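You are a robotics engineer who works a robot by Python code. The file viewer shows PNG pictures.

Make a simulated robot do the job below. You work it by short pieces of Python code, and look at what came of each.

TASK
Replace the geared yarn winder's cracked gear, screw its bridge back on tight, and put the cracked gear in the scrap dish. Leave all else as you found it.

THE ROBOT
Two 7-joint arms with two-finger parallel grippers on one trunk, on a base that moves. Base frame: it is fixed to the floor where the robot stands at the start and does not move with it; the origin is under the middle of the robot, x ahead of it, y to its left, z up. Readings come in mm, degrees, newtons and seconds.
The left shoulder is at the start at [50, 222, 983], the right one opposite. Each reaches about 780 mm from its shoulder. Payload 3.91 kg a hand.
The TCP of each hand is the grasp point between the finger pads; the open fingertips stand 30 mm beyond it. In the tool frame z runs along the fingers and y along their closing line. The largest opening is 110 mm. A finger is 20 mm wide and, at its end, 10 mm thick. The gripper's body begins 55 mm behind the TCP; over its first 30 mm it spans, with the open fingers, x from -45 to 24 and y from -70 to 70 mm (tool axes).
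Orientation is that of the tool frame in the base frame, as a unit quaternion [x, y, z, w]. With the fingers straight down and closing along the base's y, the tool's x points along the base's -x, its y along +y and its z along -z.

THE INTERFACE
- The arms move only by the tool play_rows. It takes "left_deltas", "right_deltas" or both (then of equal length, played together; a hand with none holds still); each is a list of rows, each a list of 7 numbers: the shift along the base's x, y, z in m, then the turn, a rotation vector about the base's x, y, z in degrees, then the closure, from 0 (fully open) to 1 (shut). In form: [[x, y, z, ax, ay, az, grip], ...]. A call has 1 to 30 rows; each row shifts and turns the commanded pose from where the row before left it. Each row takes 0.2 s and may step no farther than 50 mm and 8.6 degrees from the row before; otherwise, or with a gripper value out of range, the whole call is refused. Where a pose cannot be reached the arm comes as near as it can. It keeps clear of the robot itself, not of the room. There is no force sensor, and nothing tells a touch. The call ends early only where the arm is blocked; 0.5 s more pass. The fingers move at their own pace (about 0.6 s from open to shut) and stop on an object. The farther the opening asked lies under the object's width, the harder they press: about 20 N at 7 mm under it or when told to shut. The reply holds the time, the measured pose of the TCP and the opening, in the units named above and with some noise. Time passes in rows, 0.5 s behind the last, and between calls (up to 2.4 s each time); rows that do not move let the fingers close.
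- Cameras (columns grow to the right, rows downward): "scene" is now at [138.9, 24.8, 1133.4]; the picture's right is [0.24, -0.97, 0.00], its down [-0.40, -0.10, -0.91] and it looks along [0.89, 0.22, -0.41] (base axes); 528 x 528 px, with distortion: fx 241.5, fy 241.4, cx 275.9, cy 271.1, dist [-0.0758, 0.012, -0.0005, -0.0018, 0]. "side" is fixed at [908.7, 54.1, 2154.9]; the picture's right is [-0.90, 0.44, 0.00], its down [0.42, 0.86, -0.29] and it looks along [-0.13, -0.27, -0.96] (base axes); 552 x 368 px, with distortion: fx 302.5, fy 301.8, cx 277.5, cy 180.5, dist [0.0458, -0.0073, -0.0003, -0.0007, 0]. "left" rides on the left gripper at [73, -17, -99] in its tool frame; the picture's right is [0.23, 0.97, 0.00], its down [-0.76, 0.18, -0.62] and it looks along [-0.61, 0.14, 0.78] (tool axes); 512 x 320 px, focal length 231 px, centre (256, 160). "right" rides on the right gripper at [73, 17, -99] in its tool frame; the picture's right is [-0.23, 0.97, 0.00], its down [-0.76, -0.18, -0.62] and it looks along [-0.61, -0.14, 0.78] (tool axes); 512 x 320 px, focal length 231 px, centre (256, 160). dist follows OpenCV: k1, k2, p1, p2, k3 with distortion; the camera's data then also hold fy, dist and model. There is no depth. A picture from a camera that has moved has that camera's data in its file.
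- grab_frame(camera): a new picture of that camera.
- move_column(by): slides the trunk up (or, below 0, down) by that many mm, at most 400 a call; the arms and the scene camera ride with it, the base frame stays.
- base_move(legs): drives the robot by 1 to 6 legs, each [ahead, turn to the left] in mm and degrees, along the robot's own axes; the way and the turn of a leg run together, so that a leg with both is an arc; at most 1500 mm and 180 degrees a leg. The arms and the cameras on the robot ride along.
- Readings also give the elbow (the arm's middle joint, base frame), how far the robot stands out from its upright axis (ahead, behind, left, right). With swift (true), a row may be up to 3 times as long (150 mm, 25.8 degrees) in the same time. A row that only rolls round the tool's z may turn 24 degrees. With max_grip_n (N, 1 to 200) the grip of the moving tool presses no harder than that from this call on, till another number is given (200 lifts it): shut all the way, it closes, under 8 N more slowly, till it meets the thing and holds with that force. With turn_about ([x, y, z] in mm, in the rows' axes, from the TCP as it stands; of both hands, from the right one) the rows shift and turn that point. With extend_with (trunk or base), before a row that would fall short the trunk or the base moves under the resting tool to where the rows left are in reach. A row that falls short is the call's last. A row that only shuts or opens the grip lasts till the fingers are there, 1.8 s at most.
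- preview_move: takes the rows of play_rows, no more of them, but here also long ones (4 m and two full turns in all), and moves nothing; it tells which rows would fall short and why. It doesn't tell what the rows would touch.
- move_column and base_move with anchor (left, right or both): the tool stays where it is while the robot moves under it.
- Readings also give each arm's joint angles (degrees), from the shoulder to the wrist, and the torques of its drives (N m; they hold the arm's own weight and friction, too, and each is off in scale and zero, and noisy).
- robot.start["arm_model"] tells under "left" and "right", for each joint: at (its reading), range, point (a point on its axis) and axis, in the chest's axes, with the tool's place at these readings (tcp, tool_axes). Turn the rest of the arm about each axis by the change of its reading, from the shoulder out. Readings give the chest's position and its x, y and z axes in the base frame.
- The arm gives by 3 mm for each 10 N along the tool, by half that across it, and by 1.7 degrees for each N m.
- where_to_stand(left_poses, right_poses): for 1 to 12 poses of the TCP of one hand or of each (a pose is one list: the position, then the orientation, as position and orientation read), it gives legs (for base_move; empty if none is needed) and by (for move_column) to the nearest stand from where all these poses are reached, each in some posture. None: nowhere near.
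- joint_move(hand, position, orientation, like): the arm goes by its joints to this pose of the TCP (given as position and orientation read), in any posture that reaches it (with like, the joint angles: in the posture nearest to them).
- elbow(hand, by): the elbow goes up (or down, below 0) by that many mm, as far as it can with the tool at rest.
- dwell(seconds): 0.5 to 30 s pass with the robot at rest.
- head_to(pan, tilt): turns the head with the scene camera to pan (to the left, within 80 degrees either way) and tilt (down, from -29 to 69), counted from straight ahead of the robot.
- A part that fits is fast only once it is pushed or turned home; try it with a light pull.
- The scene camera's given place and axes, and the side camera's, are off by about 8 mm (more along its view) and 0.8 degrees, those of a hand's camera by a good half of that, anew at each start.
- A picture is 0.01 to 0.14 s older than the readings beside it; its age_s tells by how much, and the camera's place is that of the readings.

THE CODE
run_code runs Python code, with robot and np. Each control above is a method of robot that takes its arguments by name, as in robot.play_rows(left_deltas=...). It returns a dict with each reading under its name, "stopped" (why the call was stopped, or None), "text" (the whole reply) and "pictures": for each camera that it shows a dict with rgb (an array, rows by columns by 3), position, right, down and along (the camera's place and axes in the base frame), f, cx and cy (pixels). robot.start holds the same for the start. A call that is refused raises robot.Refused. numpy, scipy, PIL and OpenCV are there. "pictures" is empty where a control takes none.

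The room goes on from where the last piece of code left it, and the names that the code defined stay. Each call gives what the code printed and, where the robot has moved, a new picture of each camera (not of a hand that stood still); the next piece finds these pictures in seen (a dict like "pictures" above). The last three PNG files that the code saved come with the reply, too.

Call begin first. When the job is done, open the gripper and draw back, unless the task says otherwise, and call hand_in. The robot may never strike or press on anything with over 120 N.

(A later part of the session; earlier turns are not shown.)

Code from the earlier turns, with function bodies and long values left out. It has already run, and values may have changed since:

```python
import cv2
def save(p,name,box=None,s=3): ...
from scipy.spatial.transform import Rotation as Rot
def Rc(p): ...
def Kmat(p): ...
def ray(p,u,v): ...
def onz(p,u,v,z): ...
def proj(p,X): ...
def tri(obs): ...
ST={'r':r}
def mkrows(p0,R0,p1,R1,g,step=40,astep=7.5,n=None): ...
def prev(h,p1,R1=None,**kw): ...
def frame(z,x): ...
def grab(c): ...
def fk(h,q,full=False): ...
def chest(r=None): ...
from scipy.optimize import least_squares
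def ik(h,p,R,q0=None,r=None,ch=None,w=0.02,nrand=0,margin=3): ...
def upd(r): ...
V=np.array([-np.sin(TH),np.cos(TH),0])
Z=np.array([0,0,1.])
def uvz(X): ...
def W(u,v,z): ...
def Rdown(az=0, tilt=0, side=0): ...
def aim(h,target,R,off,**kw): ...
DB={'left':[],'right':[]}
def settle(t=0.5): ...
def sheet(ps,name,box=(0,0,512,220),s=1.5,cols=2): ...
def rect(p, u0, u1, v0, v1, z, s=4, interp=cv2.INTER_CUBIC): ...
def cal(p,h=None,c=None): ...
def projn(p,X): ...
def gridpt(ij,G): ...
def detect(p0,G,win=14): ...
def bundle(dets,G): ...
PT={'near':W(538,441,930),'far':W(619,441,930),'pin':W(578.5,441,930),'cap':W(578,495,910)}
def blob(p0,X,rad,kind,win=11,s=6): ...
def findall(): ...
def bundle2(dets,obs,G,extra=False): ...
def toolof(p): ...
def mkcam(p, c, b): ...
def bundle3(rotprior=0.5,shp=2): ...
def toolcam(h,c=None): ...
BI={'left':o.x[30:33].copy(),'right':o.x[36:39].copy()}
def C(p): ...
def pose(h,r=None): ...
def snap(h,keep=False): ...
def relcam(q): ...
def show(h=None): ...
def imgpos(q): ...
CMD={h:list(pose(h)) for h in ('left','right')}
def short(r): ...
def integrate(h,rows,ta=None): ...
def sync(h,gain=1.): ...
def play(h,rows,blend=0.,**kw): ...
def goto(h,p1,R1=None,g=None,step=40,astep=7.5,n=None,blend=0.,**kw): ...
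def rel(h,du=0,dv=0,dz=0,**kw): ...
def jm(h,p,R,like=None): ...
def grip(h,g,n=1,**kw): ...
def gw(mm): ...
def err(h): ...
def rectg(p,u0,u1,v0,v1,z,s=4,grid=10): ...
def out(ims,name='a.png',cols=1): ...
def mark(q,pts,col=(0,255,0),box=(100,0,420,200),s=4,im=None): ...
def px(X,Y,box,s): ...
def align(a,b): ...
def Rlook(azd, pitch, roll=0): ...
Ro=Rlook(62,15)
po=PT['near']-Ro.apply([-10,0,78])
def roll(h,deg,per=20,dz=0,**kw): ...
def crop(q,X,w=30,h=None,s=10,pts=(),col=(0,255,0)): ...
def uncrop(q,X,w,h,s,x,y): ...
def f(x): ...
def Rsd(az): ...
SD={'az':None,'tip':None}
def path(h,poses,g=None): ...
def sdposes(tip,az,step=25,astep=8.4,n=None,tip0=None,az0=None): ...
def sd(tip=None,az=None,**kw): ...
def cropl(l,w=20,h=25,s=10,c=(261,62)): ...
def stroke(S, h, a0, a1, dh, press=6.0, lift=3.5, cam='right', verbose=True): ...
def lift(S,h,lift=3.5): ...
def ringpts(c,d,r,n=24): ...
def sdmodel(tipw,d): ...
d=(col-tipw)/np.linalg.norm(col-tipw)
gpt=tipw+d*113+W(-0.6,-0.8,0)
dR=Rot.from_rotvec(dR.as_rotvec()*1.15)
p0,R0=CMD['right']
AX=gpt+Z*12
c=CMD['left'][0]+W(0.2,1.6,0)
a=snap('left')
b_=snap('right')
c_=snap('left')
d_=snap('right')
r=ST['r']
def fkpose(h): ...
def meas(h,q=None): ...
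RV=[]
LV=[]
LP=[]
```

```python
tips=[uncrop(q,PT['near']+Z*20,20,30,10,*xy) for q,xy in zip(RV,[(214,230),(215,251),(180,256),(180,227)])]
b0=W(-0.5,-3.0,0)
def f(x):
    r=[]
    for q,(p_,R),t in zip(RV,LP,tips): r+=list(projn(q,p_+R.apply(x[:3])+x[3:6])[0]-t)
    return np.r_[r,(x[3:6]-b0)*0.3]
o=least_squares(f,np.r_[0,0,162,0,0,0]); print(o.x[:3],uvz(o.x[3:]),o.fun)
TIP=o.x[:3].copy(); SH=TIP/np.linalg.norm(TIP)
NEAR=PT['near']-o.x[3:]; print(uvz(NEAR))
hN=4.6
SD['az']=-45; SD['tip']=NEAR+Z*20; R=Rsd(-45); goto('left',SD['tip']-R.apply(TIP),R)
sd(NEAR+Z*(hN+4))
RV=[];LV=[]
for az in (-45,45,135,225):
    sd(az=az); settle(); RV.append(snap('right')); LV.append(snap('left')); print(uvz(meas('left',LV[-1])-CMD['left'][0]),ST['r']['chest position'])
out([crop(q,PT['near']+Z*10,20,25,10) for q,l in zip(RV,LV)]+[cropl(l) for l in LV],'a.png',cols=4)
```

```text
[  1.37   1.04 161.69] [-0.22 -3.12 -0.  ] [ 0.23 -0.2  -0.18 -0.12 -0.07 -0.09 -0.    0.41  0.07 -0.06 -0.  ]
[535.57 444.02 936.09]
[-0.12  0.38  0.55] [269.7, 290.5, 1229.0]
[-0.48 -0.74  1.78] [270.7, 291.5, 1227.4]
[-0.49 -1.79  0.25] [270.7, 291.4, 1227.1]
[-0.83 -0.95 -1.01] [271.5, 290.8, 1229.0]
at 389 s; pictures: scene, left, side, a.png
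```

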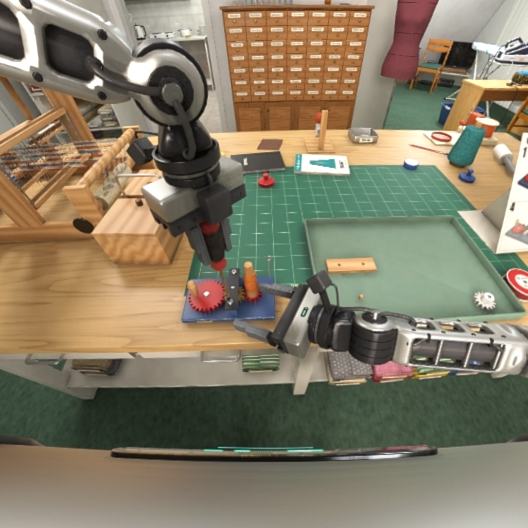

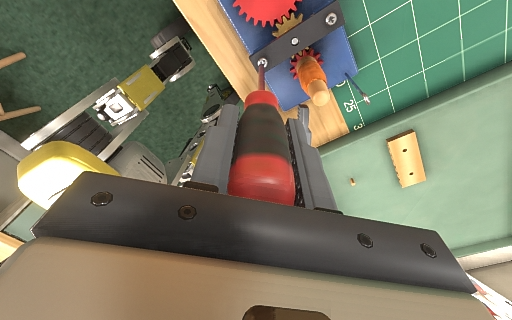

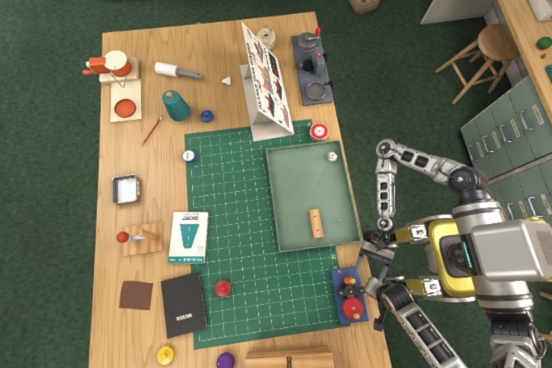

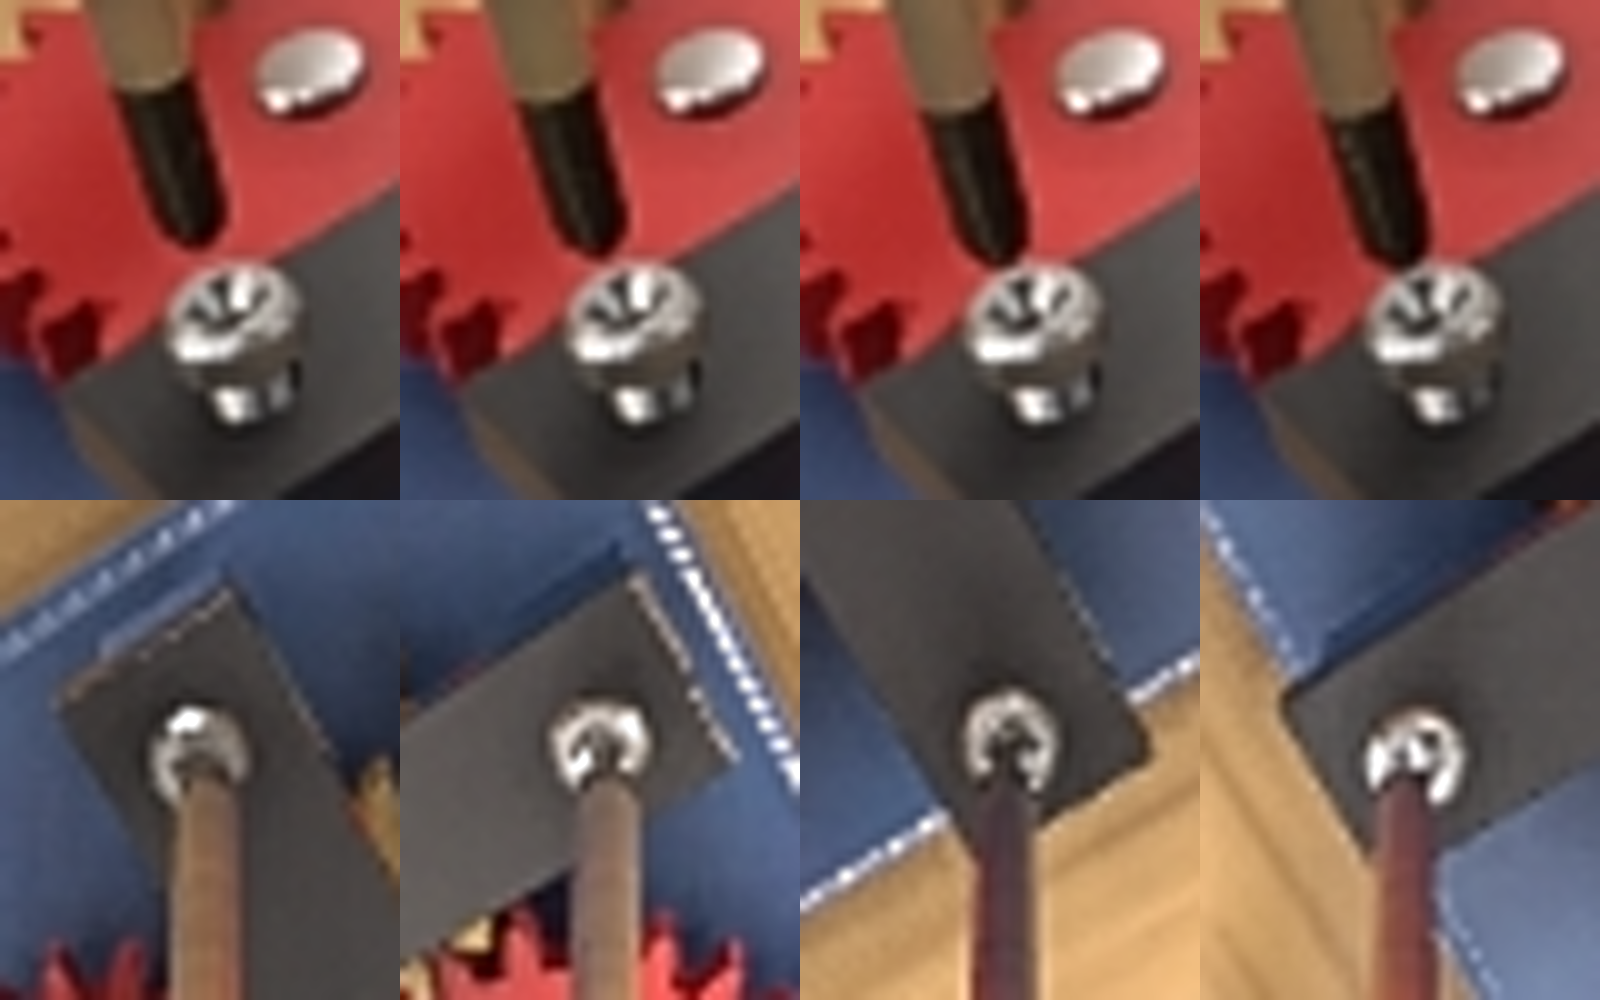

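```python
NEAR=NEAR+W(0.6,-0.9,0)
def zfix(gain=0.6,n=1):
    d=(meas('left')-CMD['left'][0])[2]
    CMD['left'][0]=CMD['left'][0]+Z*d*gain; SD['tip']=SD['tip']+Z*d*gain
    return d
def stroke(S,h,a0,a1,dh,press=4.5,lift=4.0,cam='right',mid=False):
    if abs(SD['az']-a0)>0.1 or abs(SD['tip'][2]-S[2]-h-lift)>0.1: sd(S+Z*(h+lift),a0)
    d=zfix()
    if abs(d)>3: print('height off',d); return None
    qa=snap(cam)
    ps=sdposes(S+Z*(h-press),a0,step=3)
    ps+=sdposes(S+Z*(h+dh-press),a1,tip0=S+Z*(h-press),az0=a0)
    r=play('left',path('left',ps)); SD['tip']=S+Z*(h+dh-press); SD['az']=a1
    q=snap(cam); e=uvz(meas('left')-CMD['left'][0])
    print('h %.1f free dz %.1f pressed'%(h+dh,d),e,err('left')[1],r['left_joint torques'],r['left_opening'],r['chest position'][2])
    sd(S+Z*(h+dh+lift),step=4); qb=snap(cam)
    return qa,q,qb
RV=[]
for i in range(2):
    qs=stroke(NEAR,hN,-45,230,0.6)
    if qs is None: break
    hN+=0.6; RV+=qs
    if ST['r']['left_opening']<29: break
out([crop(q,PT['near']+Z*10,18,27,9,[PT['near']+Z*k for k in (0,2,4,6,8,10)]) for q in RV],'a.png',cols=3)
```

```text
h 5.2 free dz -1.2 pressed [-1.55 -0.57  1.95] [-0.19 -0.12  0.24] [6.24, -0.12, 3.6, -3.27, -0.05, 0.26, 0.03] 29.5 1228.0
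h 5.8 free dz -0.1 pressed [-0.18 -0.74  1.23] [-0.16  0.04  0.1 ] [6.32, -0.47, 3.72, -2.99, -0.01, 0.32, 0.04] 29.4 1227.8
at 422 s; pictures: scene, left, side, a.png
```

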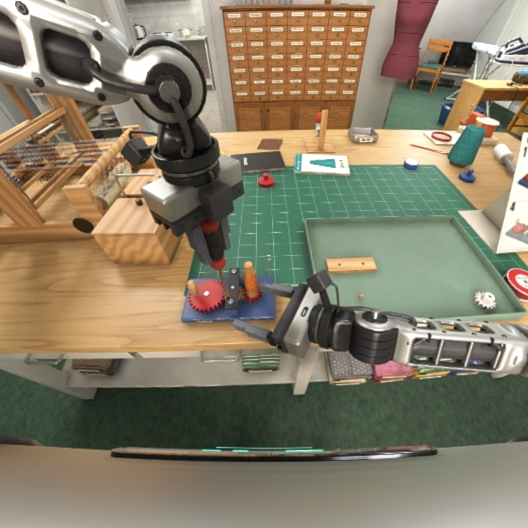

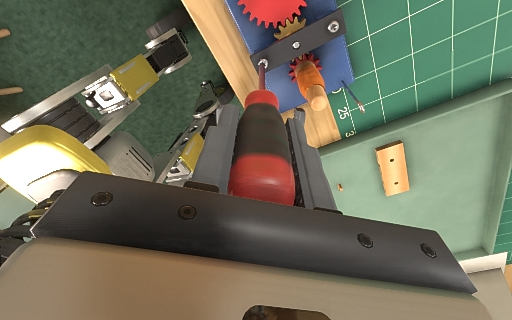

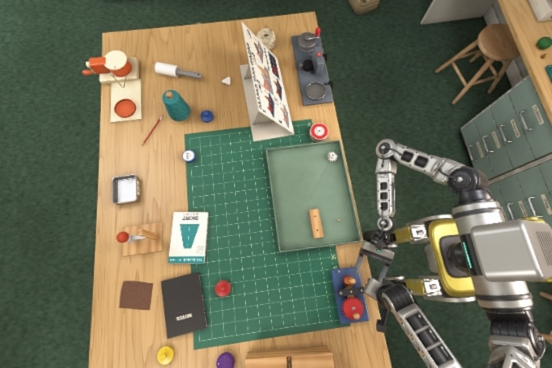

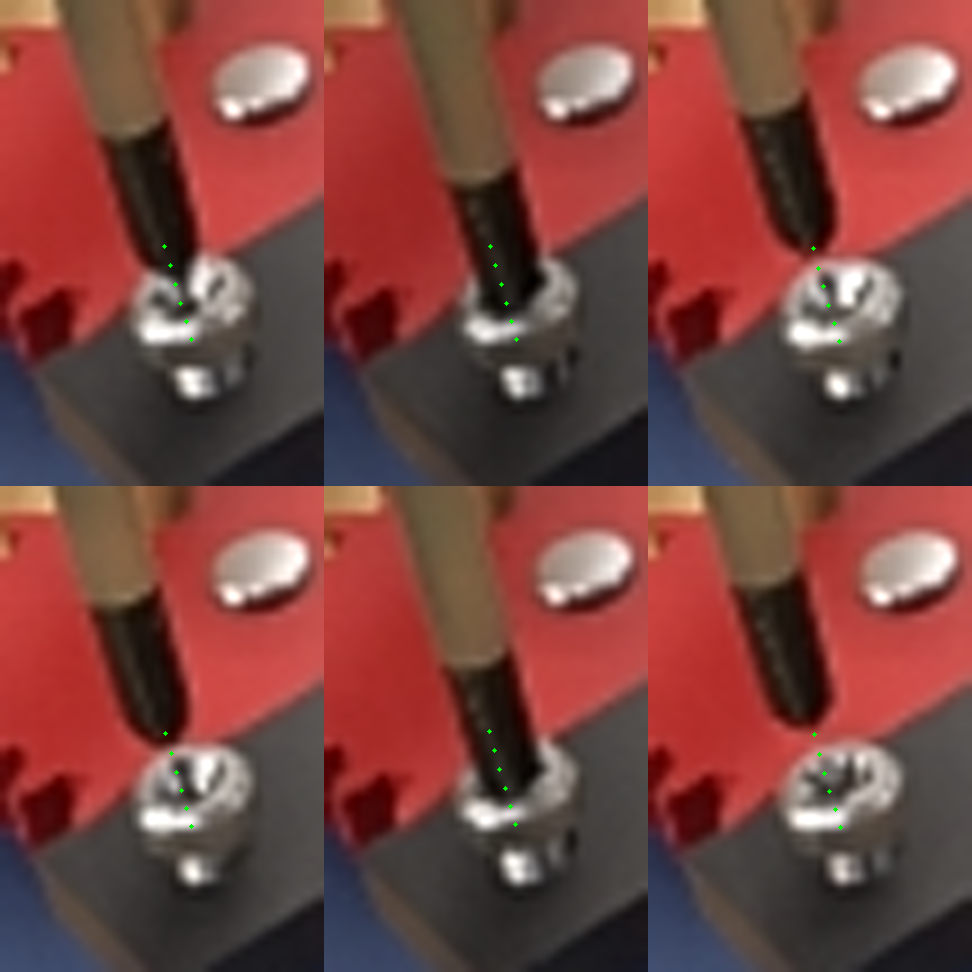

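```python
OFFS=NEAR-PT['near']; print(uvz(OFFS))
FAR=PT['far']+OFFS
sd(NEAR+Z*20); sd(FAR+Z*20,135); sd(FAR+Z*4.0)
Rf=Rlook(88,15); pf=W(538,358,975)
goto('right',po-Ro.apply([0,0,30]),Ro,g=gw(10))
goto('right',pf-Rf.apply([0,0,20]),Rf,blend=0.3); goto('right',pf,Rf,blend=0.3); show('right')
RV=[];LV=[]
for az in (135,45,-45):
    sd(az=az); settle(); RV.append(snap('right')); LV.append(snap('left')); print(uvz(meas('left',LV[-1])-CMD['left'][0]),ST['r']['chest position'],ST['r']['left_joint angles'])
out([crop(q,PT['far']+Z*5,20,25,10,[PT['far']+Z*k for k in (0,2,4)]) for q,l in zip(RV,LV)]+[cropl(l) for l in LV],'a.png',cols=3)
```

```text
[0.82 2.22 0.  ]
right [539.02 357.86 974.24] x [0.011, 0.257, 0.966] z [0.035, 0.966, -0.257] open 9.1 q [69.8, 43.3, -105.8, 106.0, -3.5, 20.6, -117.2]
[-1.27  1.77 -1.39] [271.8, 290.6, 1229.0] [114.6, 27.0, -110.7, 96.4, -69.5, 79.9, 20.3]
[-0.67  1.36 -0.93] [271.1, 291.0, 1230.6] [108.5, 29.2, -102.6, 97.0, -75.1, 84.4, -67.9]
[-1.    0.3  -0.57] [271.0, 291.3, 1229.0] [103.1, 29.9, -95.4, 96.4, -78.4, 89.5, -157.0]
at 436 s; pictures: scene, right, left, side, a.png
```

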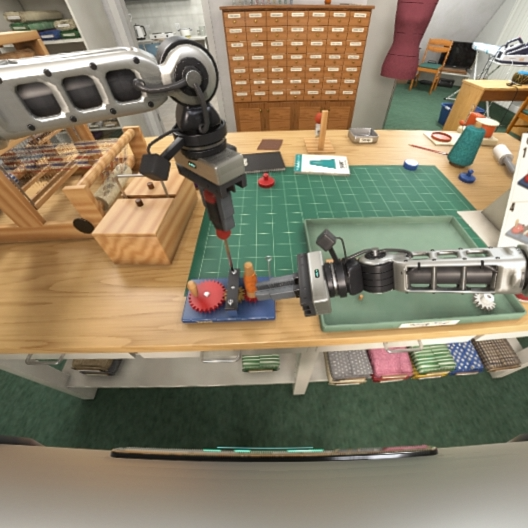

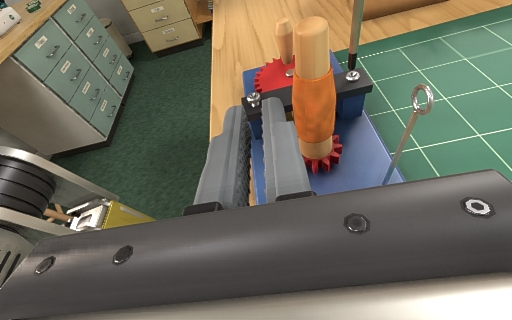

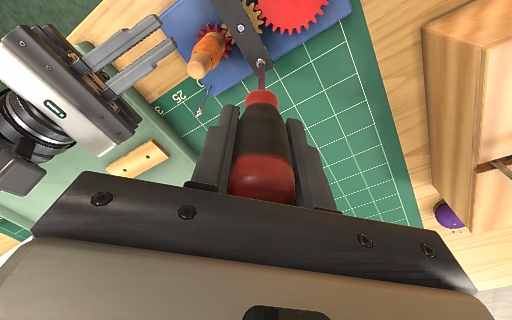

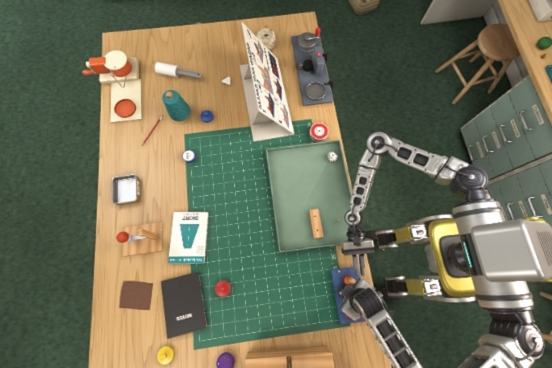

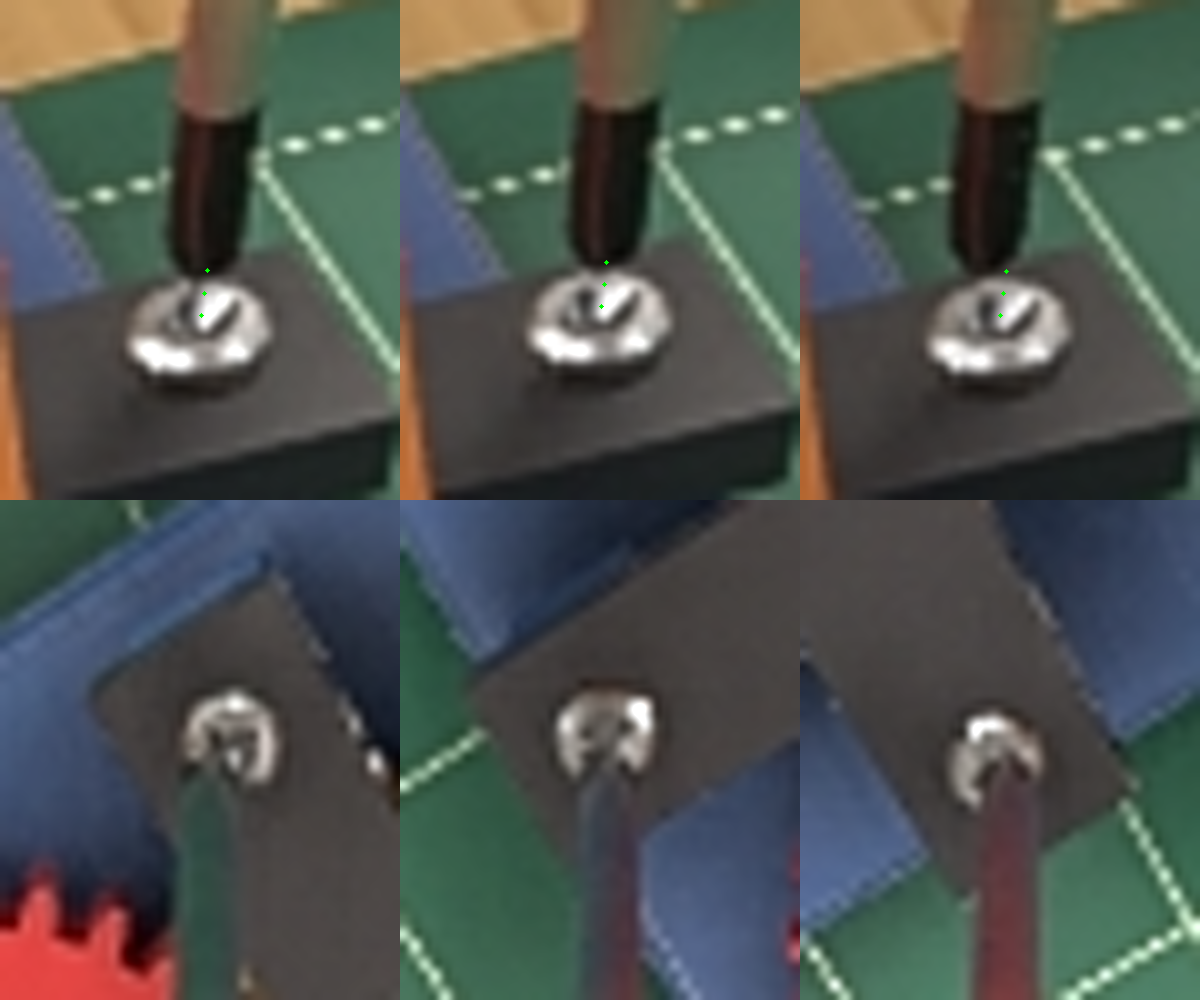

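```python
dd=W(-1.0,1.1,-1.0); CMD['left'][0]=CMD['left'][0]+dd; SD['tip']=SD['tip']+dd
FAR=FAR+W(-1.2,-0.7,0); print(uvz(FAR-PT['far']))
def zfix(gain=0.6,lat=0.3):
    d=meas('left')-CMD['left'][0]; dd=d*np.array([lat,lat,gain])
    CMD['left'][0]=CMD['left'][0]+dd; SD['tip']=SD['tip']+dd
    return d[2]
def stroke(S,h,a0,a1,dh,press=4.5,lift=4.0,cam='right'):
    sd(S+Z*(h+lift),a0)
    d=zfix()
    if abs(d)>3: print('height off',d); return None
    qa=snap(cam)
    ps=sdposes(S+Z*(h+1),a0,n=1)+sdposes(S+Z*(h-press),a0,step=3,tip0=S+Z*(h+1))
    ps+=sdposes(S+Z*(h+dh-press),a1,tip0=S+Z*(h-press),az0=a0)
    r=play('left',path('left',ps)); SD['tip']=S+Z*(h+dh-press); SD['az']=a1
    q=snap(cam); e=uvz(meas('left')-CMD['left'][0])
    print('h %.1f free dz %.1f pressed'%(h+dh,d),e,err('left')[1],r['left_joint torques'],r['left_opening'],r['chest position'][2])
    sd(S+Z*(h+dh+lift),step=4); qb=snap(cam)
    return qa,q,qb
hF=0;RV=[]
for i in range(3):
    qs=stroke(FAR,hF,-45,230,0.55,press=5)
    if qs is None: break
    hF+=0.55; RV+=qs
    if ST['r']['left_opening']<29: break
out([crop(q,PT['far']+Z*6,18,24,8,[PT['far']+Z*k for k in (0,2,4,6)]) for q in RV],'a.png',cols=3)
```

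```text
[-0.38  1.52  0.  ]
h 0.6 free dz 0.7 pressed [ 0.63 -0.27  3.78] [-0.09 -0.06 -0.49] [6.62, -0.98, 3.7, -2.34, 0.18, 0.03, 0.05] 29.3 1228.7
h 1.1 free dz -1.1 pressed [ 0.16 -0.71  3.51] [ 0.1   0.07 -0.12] [6.4, -0.77, 3.63, -1.82, 0.14, 0.0, 0.03] 29.3 1228.6
h 1.7 free dz -0.1 pressed [ 0.03 -0.26  3.98] [-0.12 -0.22 -0.26] [5.56, -0.95, 3.15, -1.62, 0.09, 0.06, -0.01] 29.3 1229.0
at 477 s; pictures: scene, left, side, a.png
```

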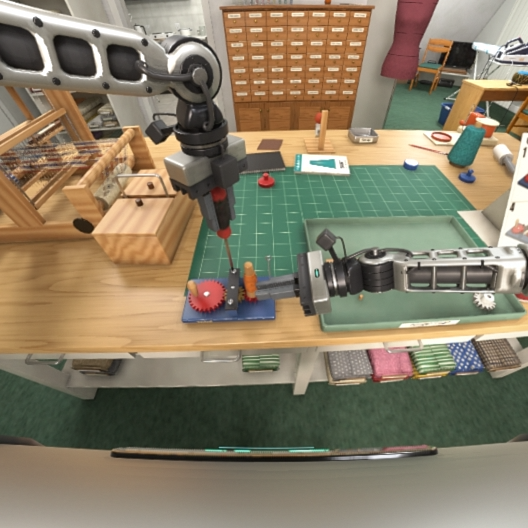

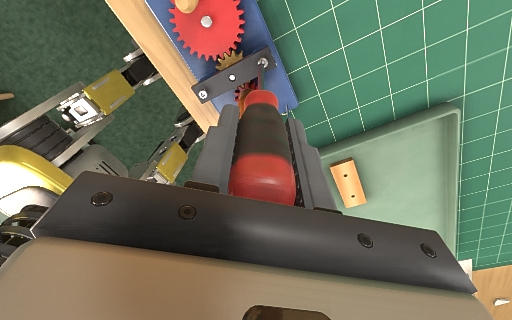

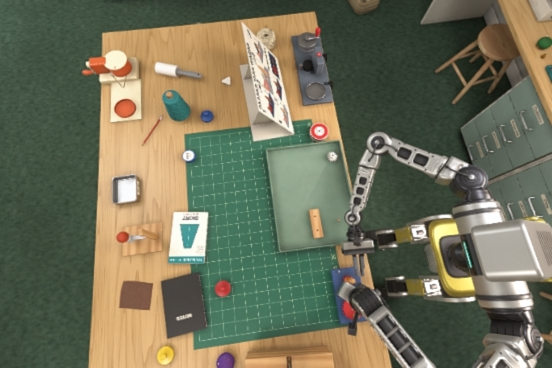

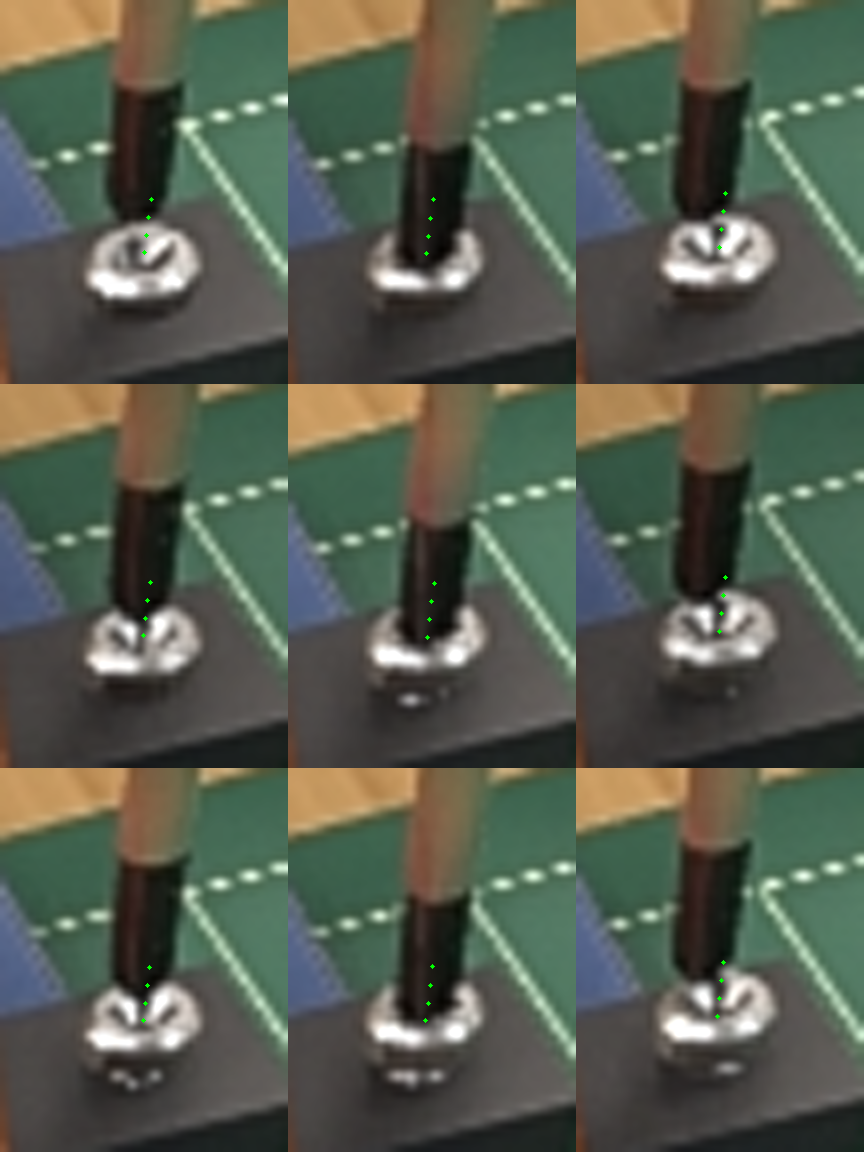

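```python
FAR=FAR+W(0.5,0,0); RV=[]
for i in range(6):
    dh=min(0.6,4.5-hF)
    qs=stroke(FAR,hF,-45,230,dh,press=3.6)
    if qs is None: break
    hF+=dh; RV+=qs[1:]
    if ST['r']['left_opening']<29: break
out([crop(q,PT['far']+Z*6,16,24,8,[PT['far']+Z*k for k in (0,2,4,6)]) for q in RV],'a.png',cols=6)
```

```text
h 2.2 free dz -0.0 pressed [-0.62 -1.05  3.45] [-0.06 -0.31 -0.49] [6.67, 0.06, 3.45, -1.64, -0.05, -0.29, 0.04] 29.2 1226.7
h 2.9 free dz -0.9 pressed [-0.26 -1.42  2.65] [ 0.    0.01 -0.38] [6.25, 0.05, 3.4, -1.58, -0.02, -0.05, 0.01] 29.2 1229.1
h 3.5 free dz -0.6 pressed [-0.63 -0.39  3.09] [-0.06 -0.31 -0.12] [6.33, 0.12, 3.47, -1.71, -0.12, -0.06, 0.03] 29.2 1226.2
h 4.0 free dz -2.0 pressed [0.97 0.23 1.5 ] [-0.25 -0.03 -0.26] [6.47, 0.24, 4.23, -1.81, 0.13, 0.09, 0.03] 29.2 1228.4
h 4.5 free dz -1.1 pressed [0.67 0.24 1.98] [-0.03 -0.15 -0.12] [7.41, -0.14, 4.3, -1.74, -0.07, -0.13, 0.02] 29.2 1226.7
h 4.5 free dz -1.9 pressed [ 0.15 -0.08  2.59] [-0.19 -0.12  0.24] [7.82, -0.74, 4.52, -1.87, 0.05, -0.02, 0.01] 29.2 1227.2
at 574 s; pictures: scene, left, side, a.png
```

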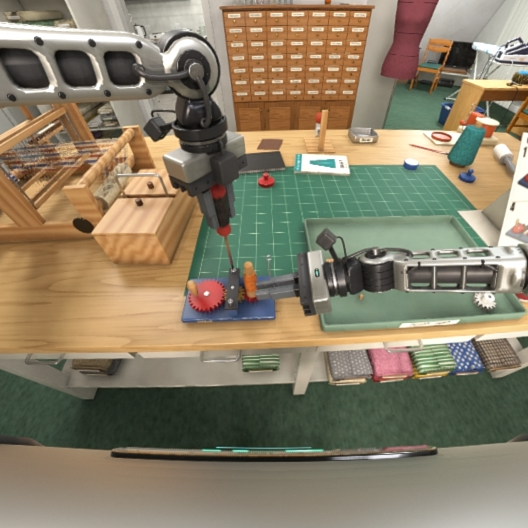

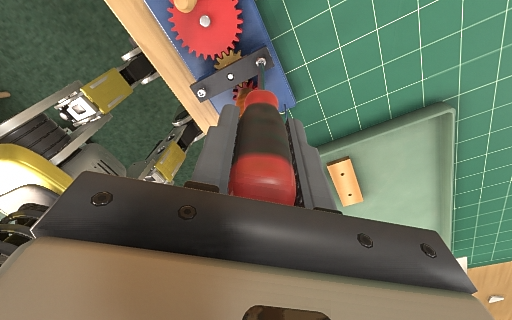

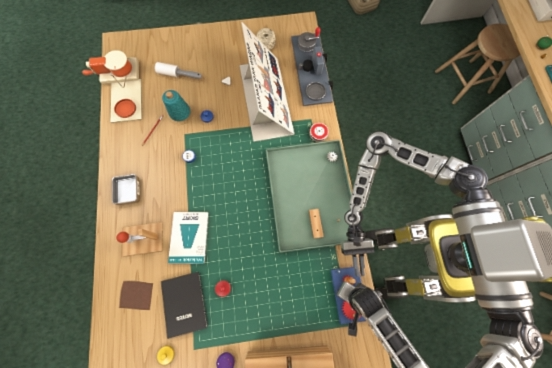

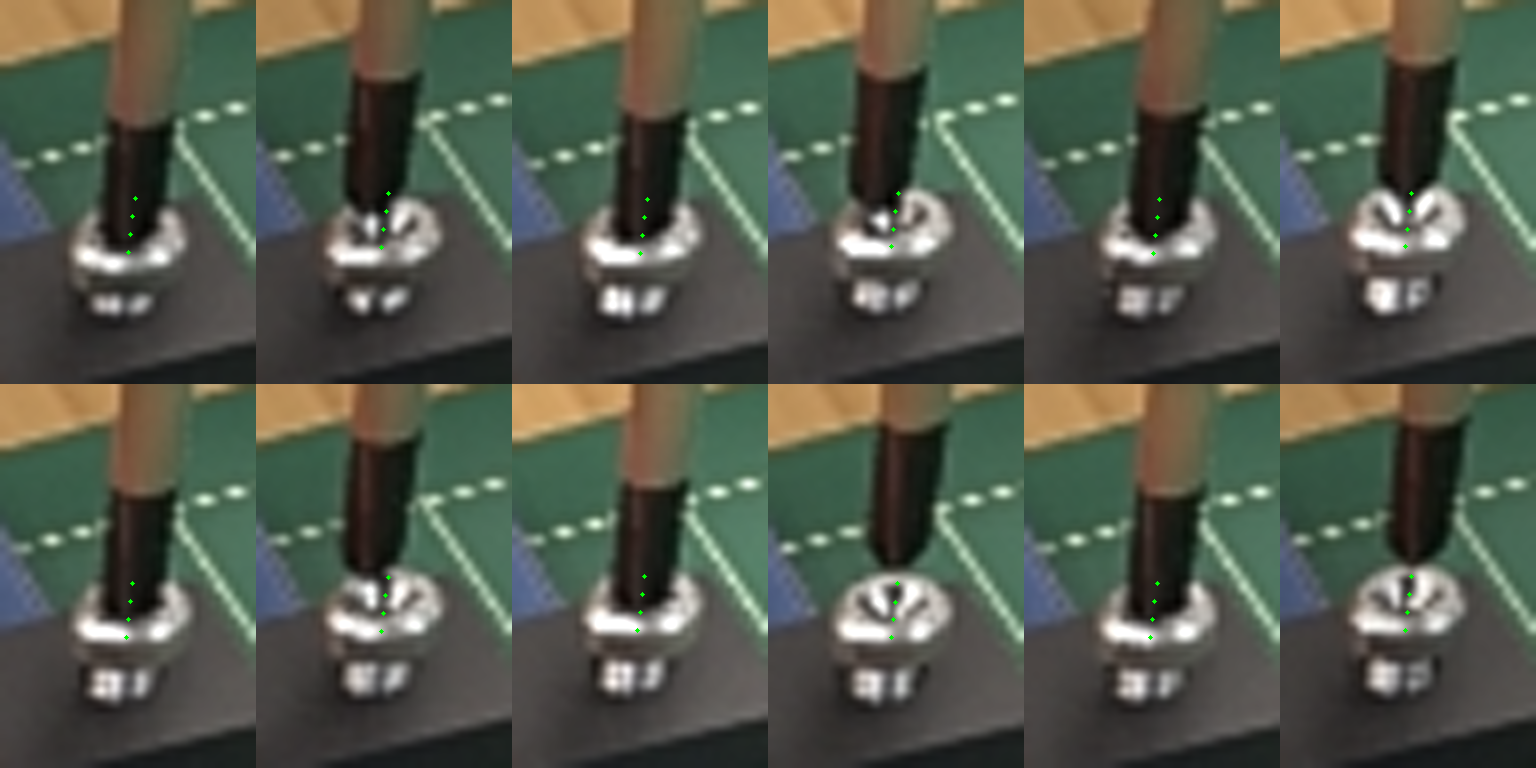

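```python
sd(FAR+Z*60,180); sd(W(560,500,1030),90); sd(W(540,640,1020),0); show('left')
A=[C(p) for p in DB['left']+DB['right']]
out([rectg(A[i],510,640,380,510,932.3,6) for i in (1,8,14,17)],'a.png',cols=2)
def rectv(p,origin,ax,a0,a1,z0,z1,s=4,grid=10):
    # vertical plane through origin along ax
    aa=a0+np.arange(int((a1-a0)*s))/s; zz=z1-np.arange(int((z1-z0)*s))/s
    o=np.array([origin[0],origin[1],0.]); X=o+aa[None,:,None]*np.array(ax)+zz[:,None,None]*Z
    Y=(X-p['position'])@Rc(p); mx=(Y[...,0]/Y[...,2]*p['f']+p['cx']).astype(np.float32); my=(Y[...,1]/Y[...,2]*p['f']+p['cy']).astype(np.float32)
    im=cv2.remap(p['rgb'],mx,my,cv2.INTER_CUBIC)
    for z in range(int(np.ceil(z0/grid))*grid,int(z1)+1,grid):
        y=int(round((z1-z)*s)); cv2.putText(im,str(z),(2,y+4),0,0.38,(255,255,0),1)
        for a in range(int(np.ceil(a0/grid))*grid,int(a1)+1,grid):
            x=int(round((a-a0)*s)); cv2.circle(im,(x,y),0,(0,255,255),-1); cv2.putText(im,str(a),(x-8,12),0,0.38,(255,255,0),1)
    return im
out([rectv(A[i],PT['pin'],-V,-115,105,880,1030,3.5) for i in (10,11,23,6)],'b.png',cols=2)
```

```text
left [ 539.55  641.76 1182.56] x [-1.0, 0.002, -0.006] z [0.006, -0.009, -1.0] open 29.2 q [104.7, 66.9, -78.3, 114.1, -73.5, 109.8, -127.6]
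at 581 s; pictures: scene, left, side, a.png, b.png
```

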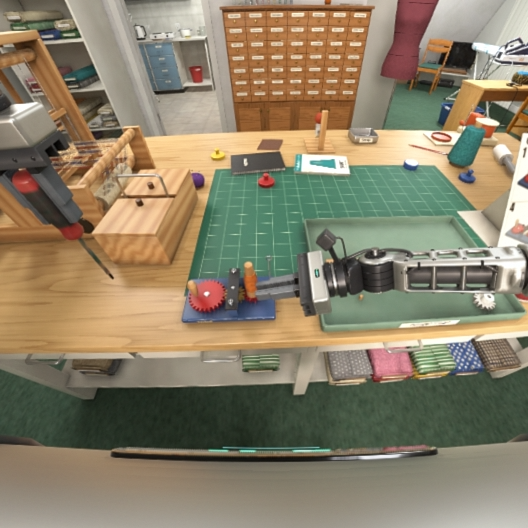

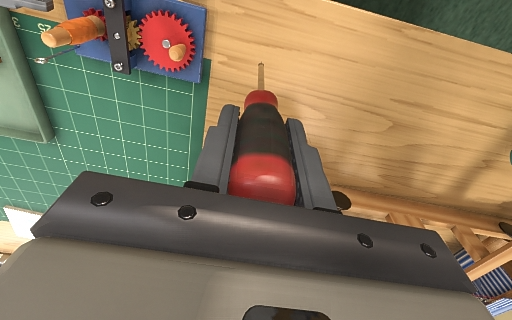

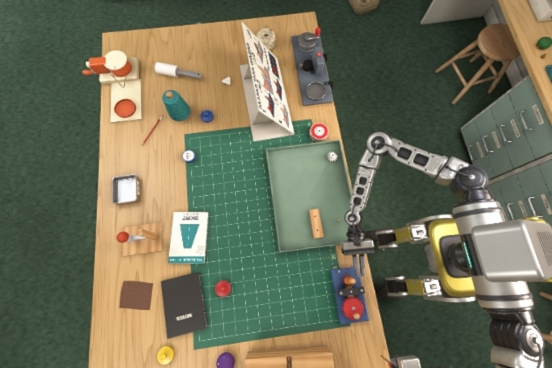

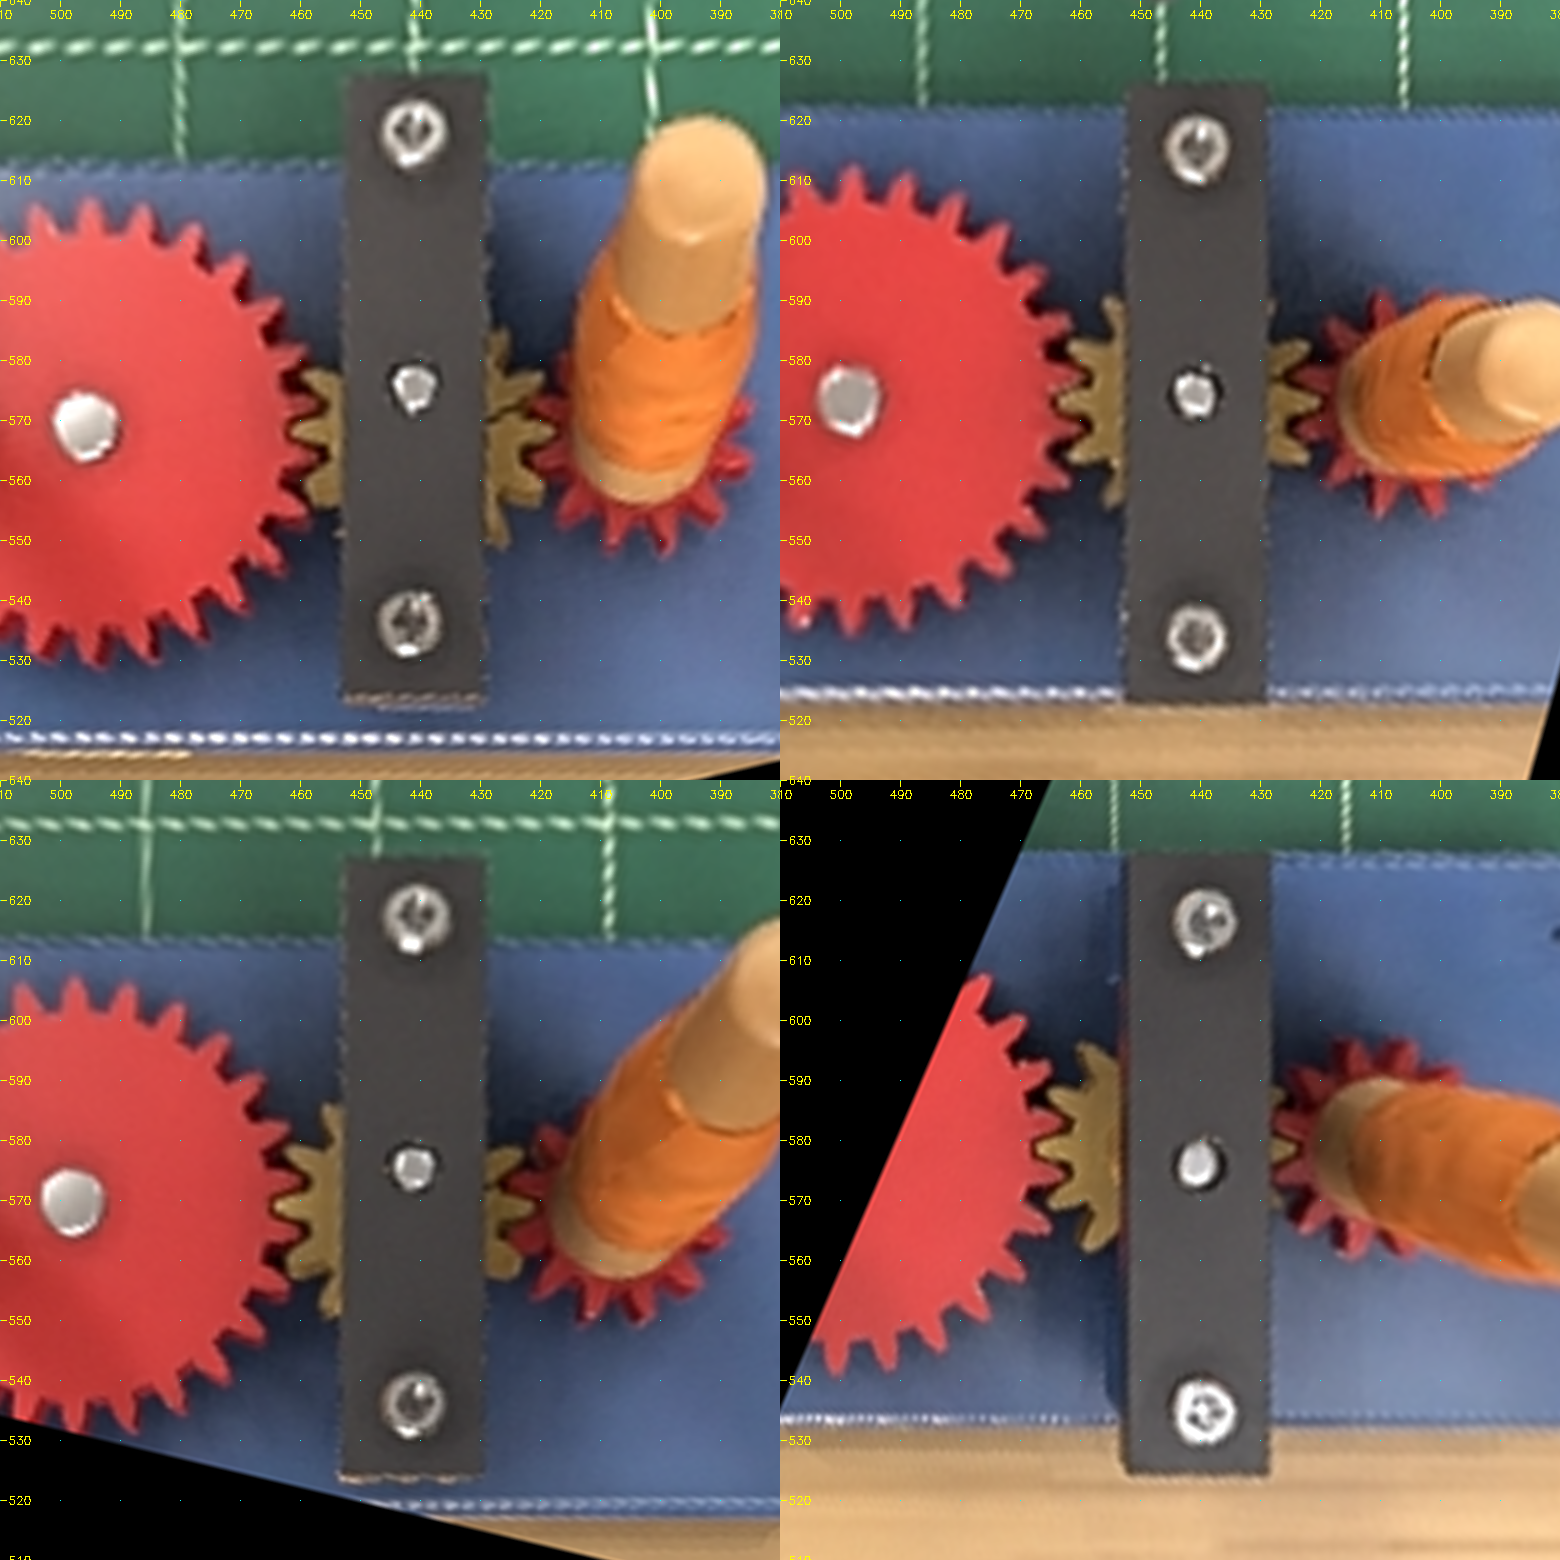

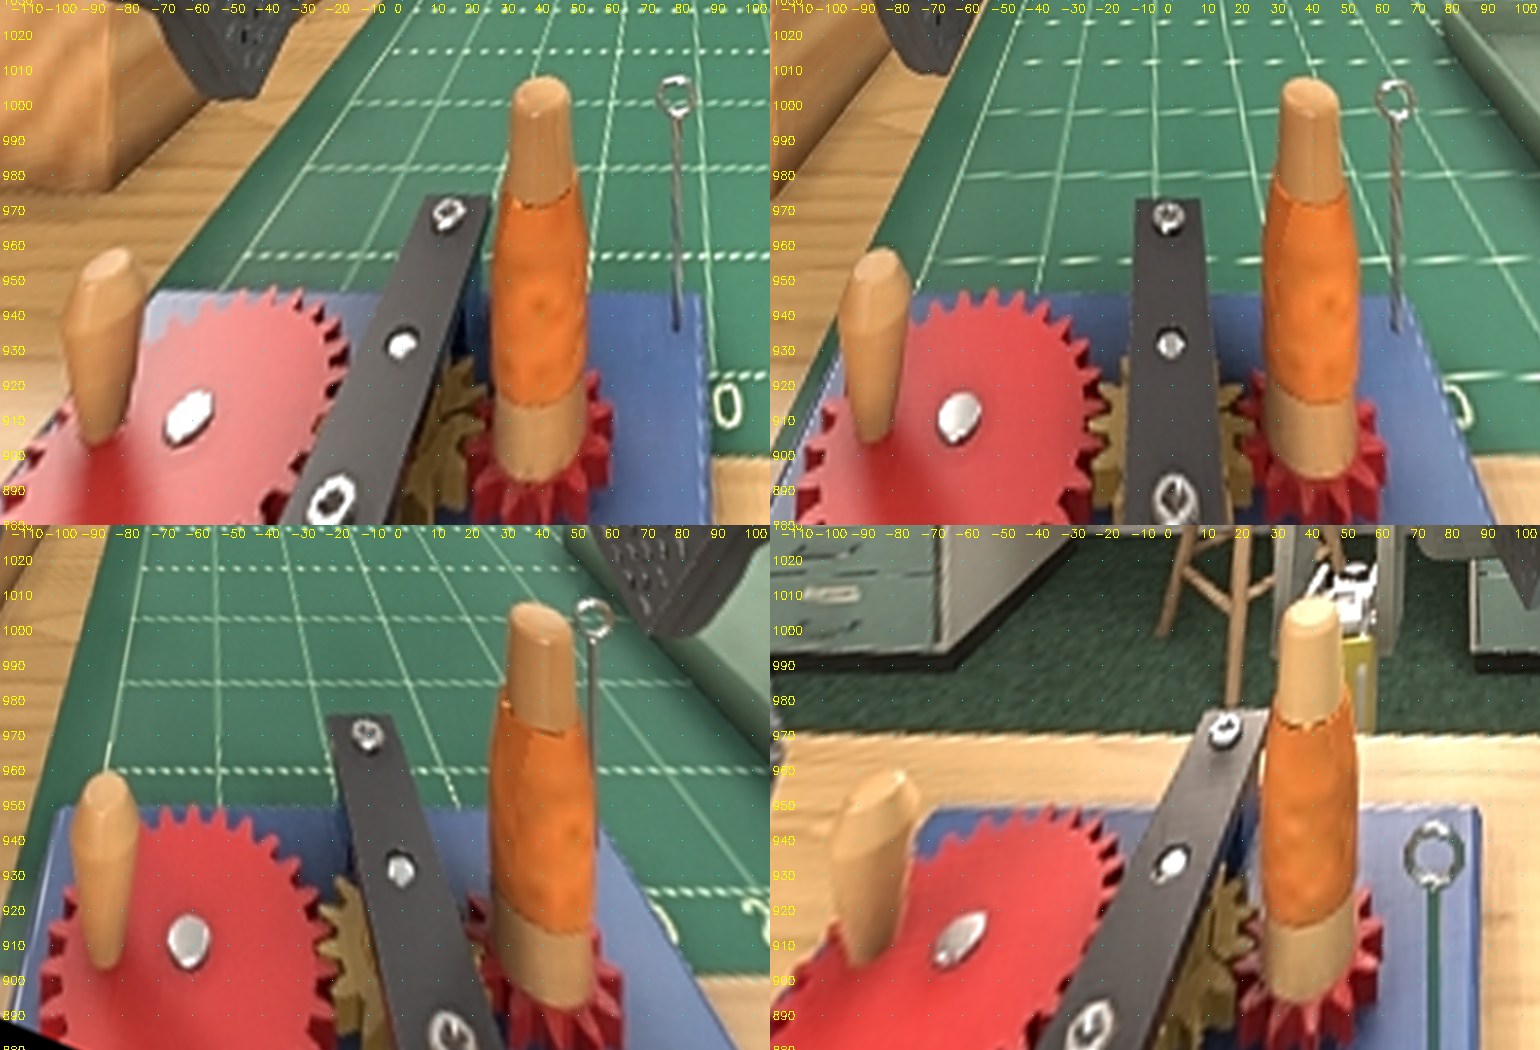

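```python
goto('right',pf-Rf.apply([0,0,70])+Z*30,Rf); goto('right',W(540,270,1100),Rf,g=0)
Rb=Rdown(-90.35)
q,e=ik('right',W(560,330,1110),Rb,[95,10,-90,90,-85,90,-10]); print(q,e)
jm('right',W(560,330,1110),Rb,q); show('right')
goto('right',W(575.5,440.7,1070),Rb,blend=0.3); settle(); sync('right',0.3); a=snap('right')
goto('right',W(575.5,440.7,1010),Rb,blend=0.3); settle(); b_=snap('right'); show('right')
out([rectg(q,510,640,380,510,932.3,6) for q in (a,b_)],'a.png',cols=2)
```

```text
[ 98.62  18.89 -87.18 100.15 -80.96  94.05  -9.78] 0.0020574164277153734
right [ 560.84  329.79 1109.84] x [0.006, 1.0, 0.002] z [0.004, 0.002, -1.0] open 110.0 q [98.8, 18.6, -87.3, 99.9, -81.0, 93.9, -9.8]
right [ 575.11  441.42 1010.34] x [0.004, 1.0, -0.003] z [0.0, -0.003, -1.0] open 110.0 q [89.3, -3.2, -95.3, 78.7, -89.7, 84.8, -9.7]
at 588 s; pictures: scene, right, side, a.png
```

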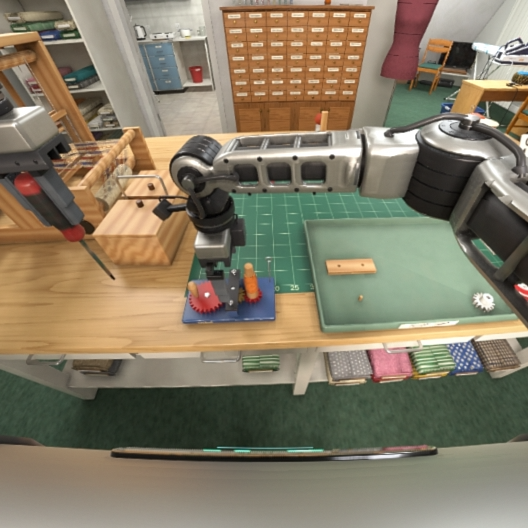

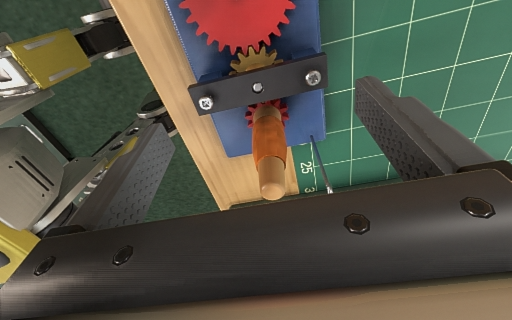

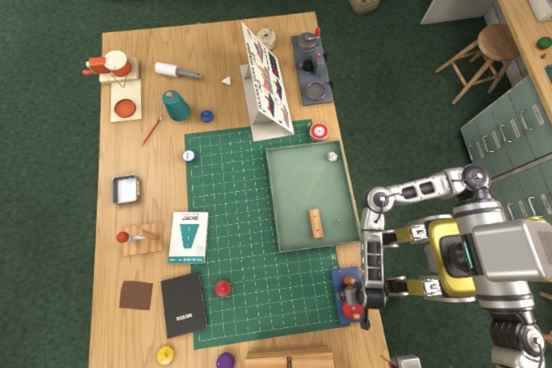

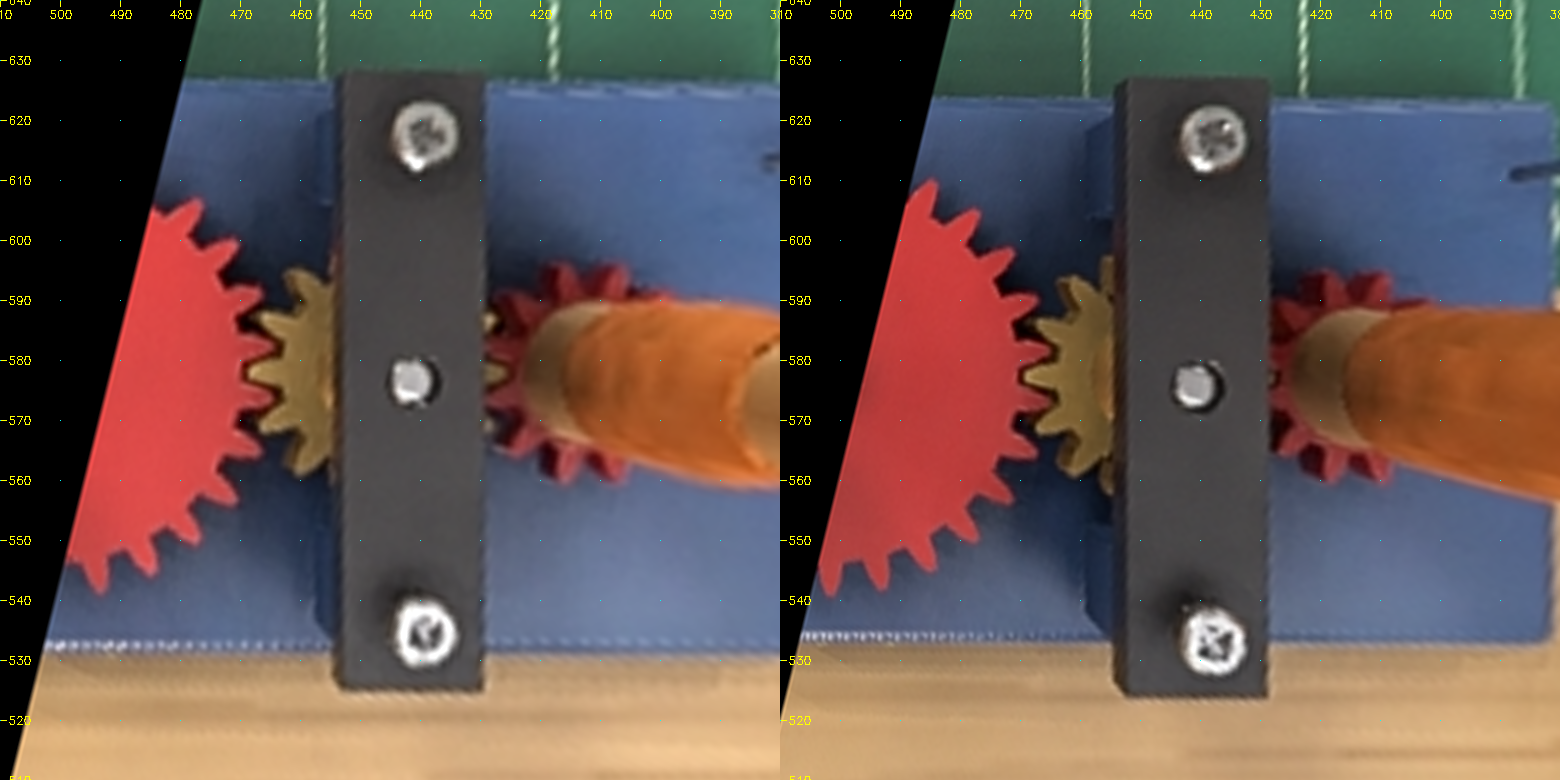

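```python
goto('right',W(575.5,440.5,968),Rb,step=15); settle(); a=snap('right'); print(err('right'),uvz(meas('right',a)-CMD['right'][0]))
s_=grab('scene')
out([mark(a,[W(u,v,932.4) for u in (520.5,523.7,627.2,630.5) for v in (428.5,452.5)],box=(130,50,400,200),s=5)],'a.png')
save(s_,'b.png',(160,180,300,330),6)
```

```text
(array([-1.47,  0.35, -0.86]), array([-0.16, -0.03,  0.1 ])) [-1.59  0.24 -1.14]
at 590 s; pictures: scene, right, side, a.png, b.png
```

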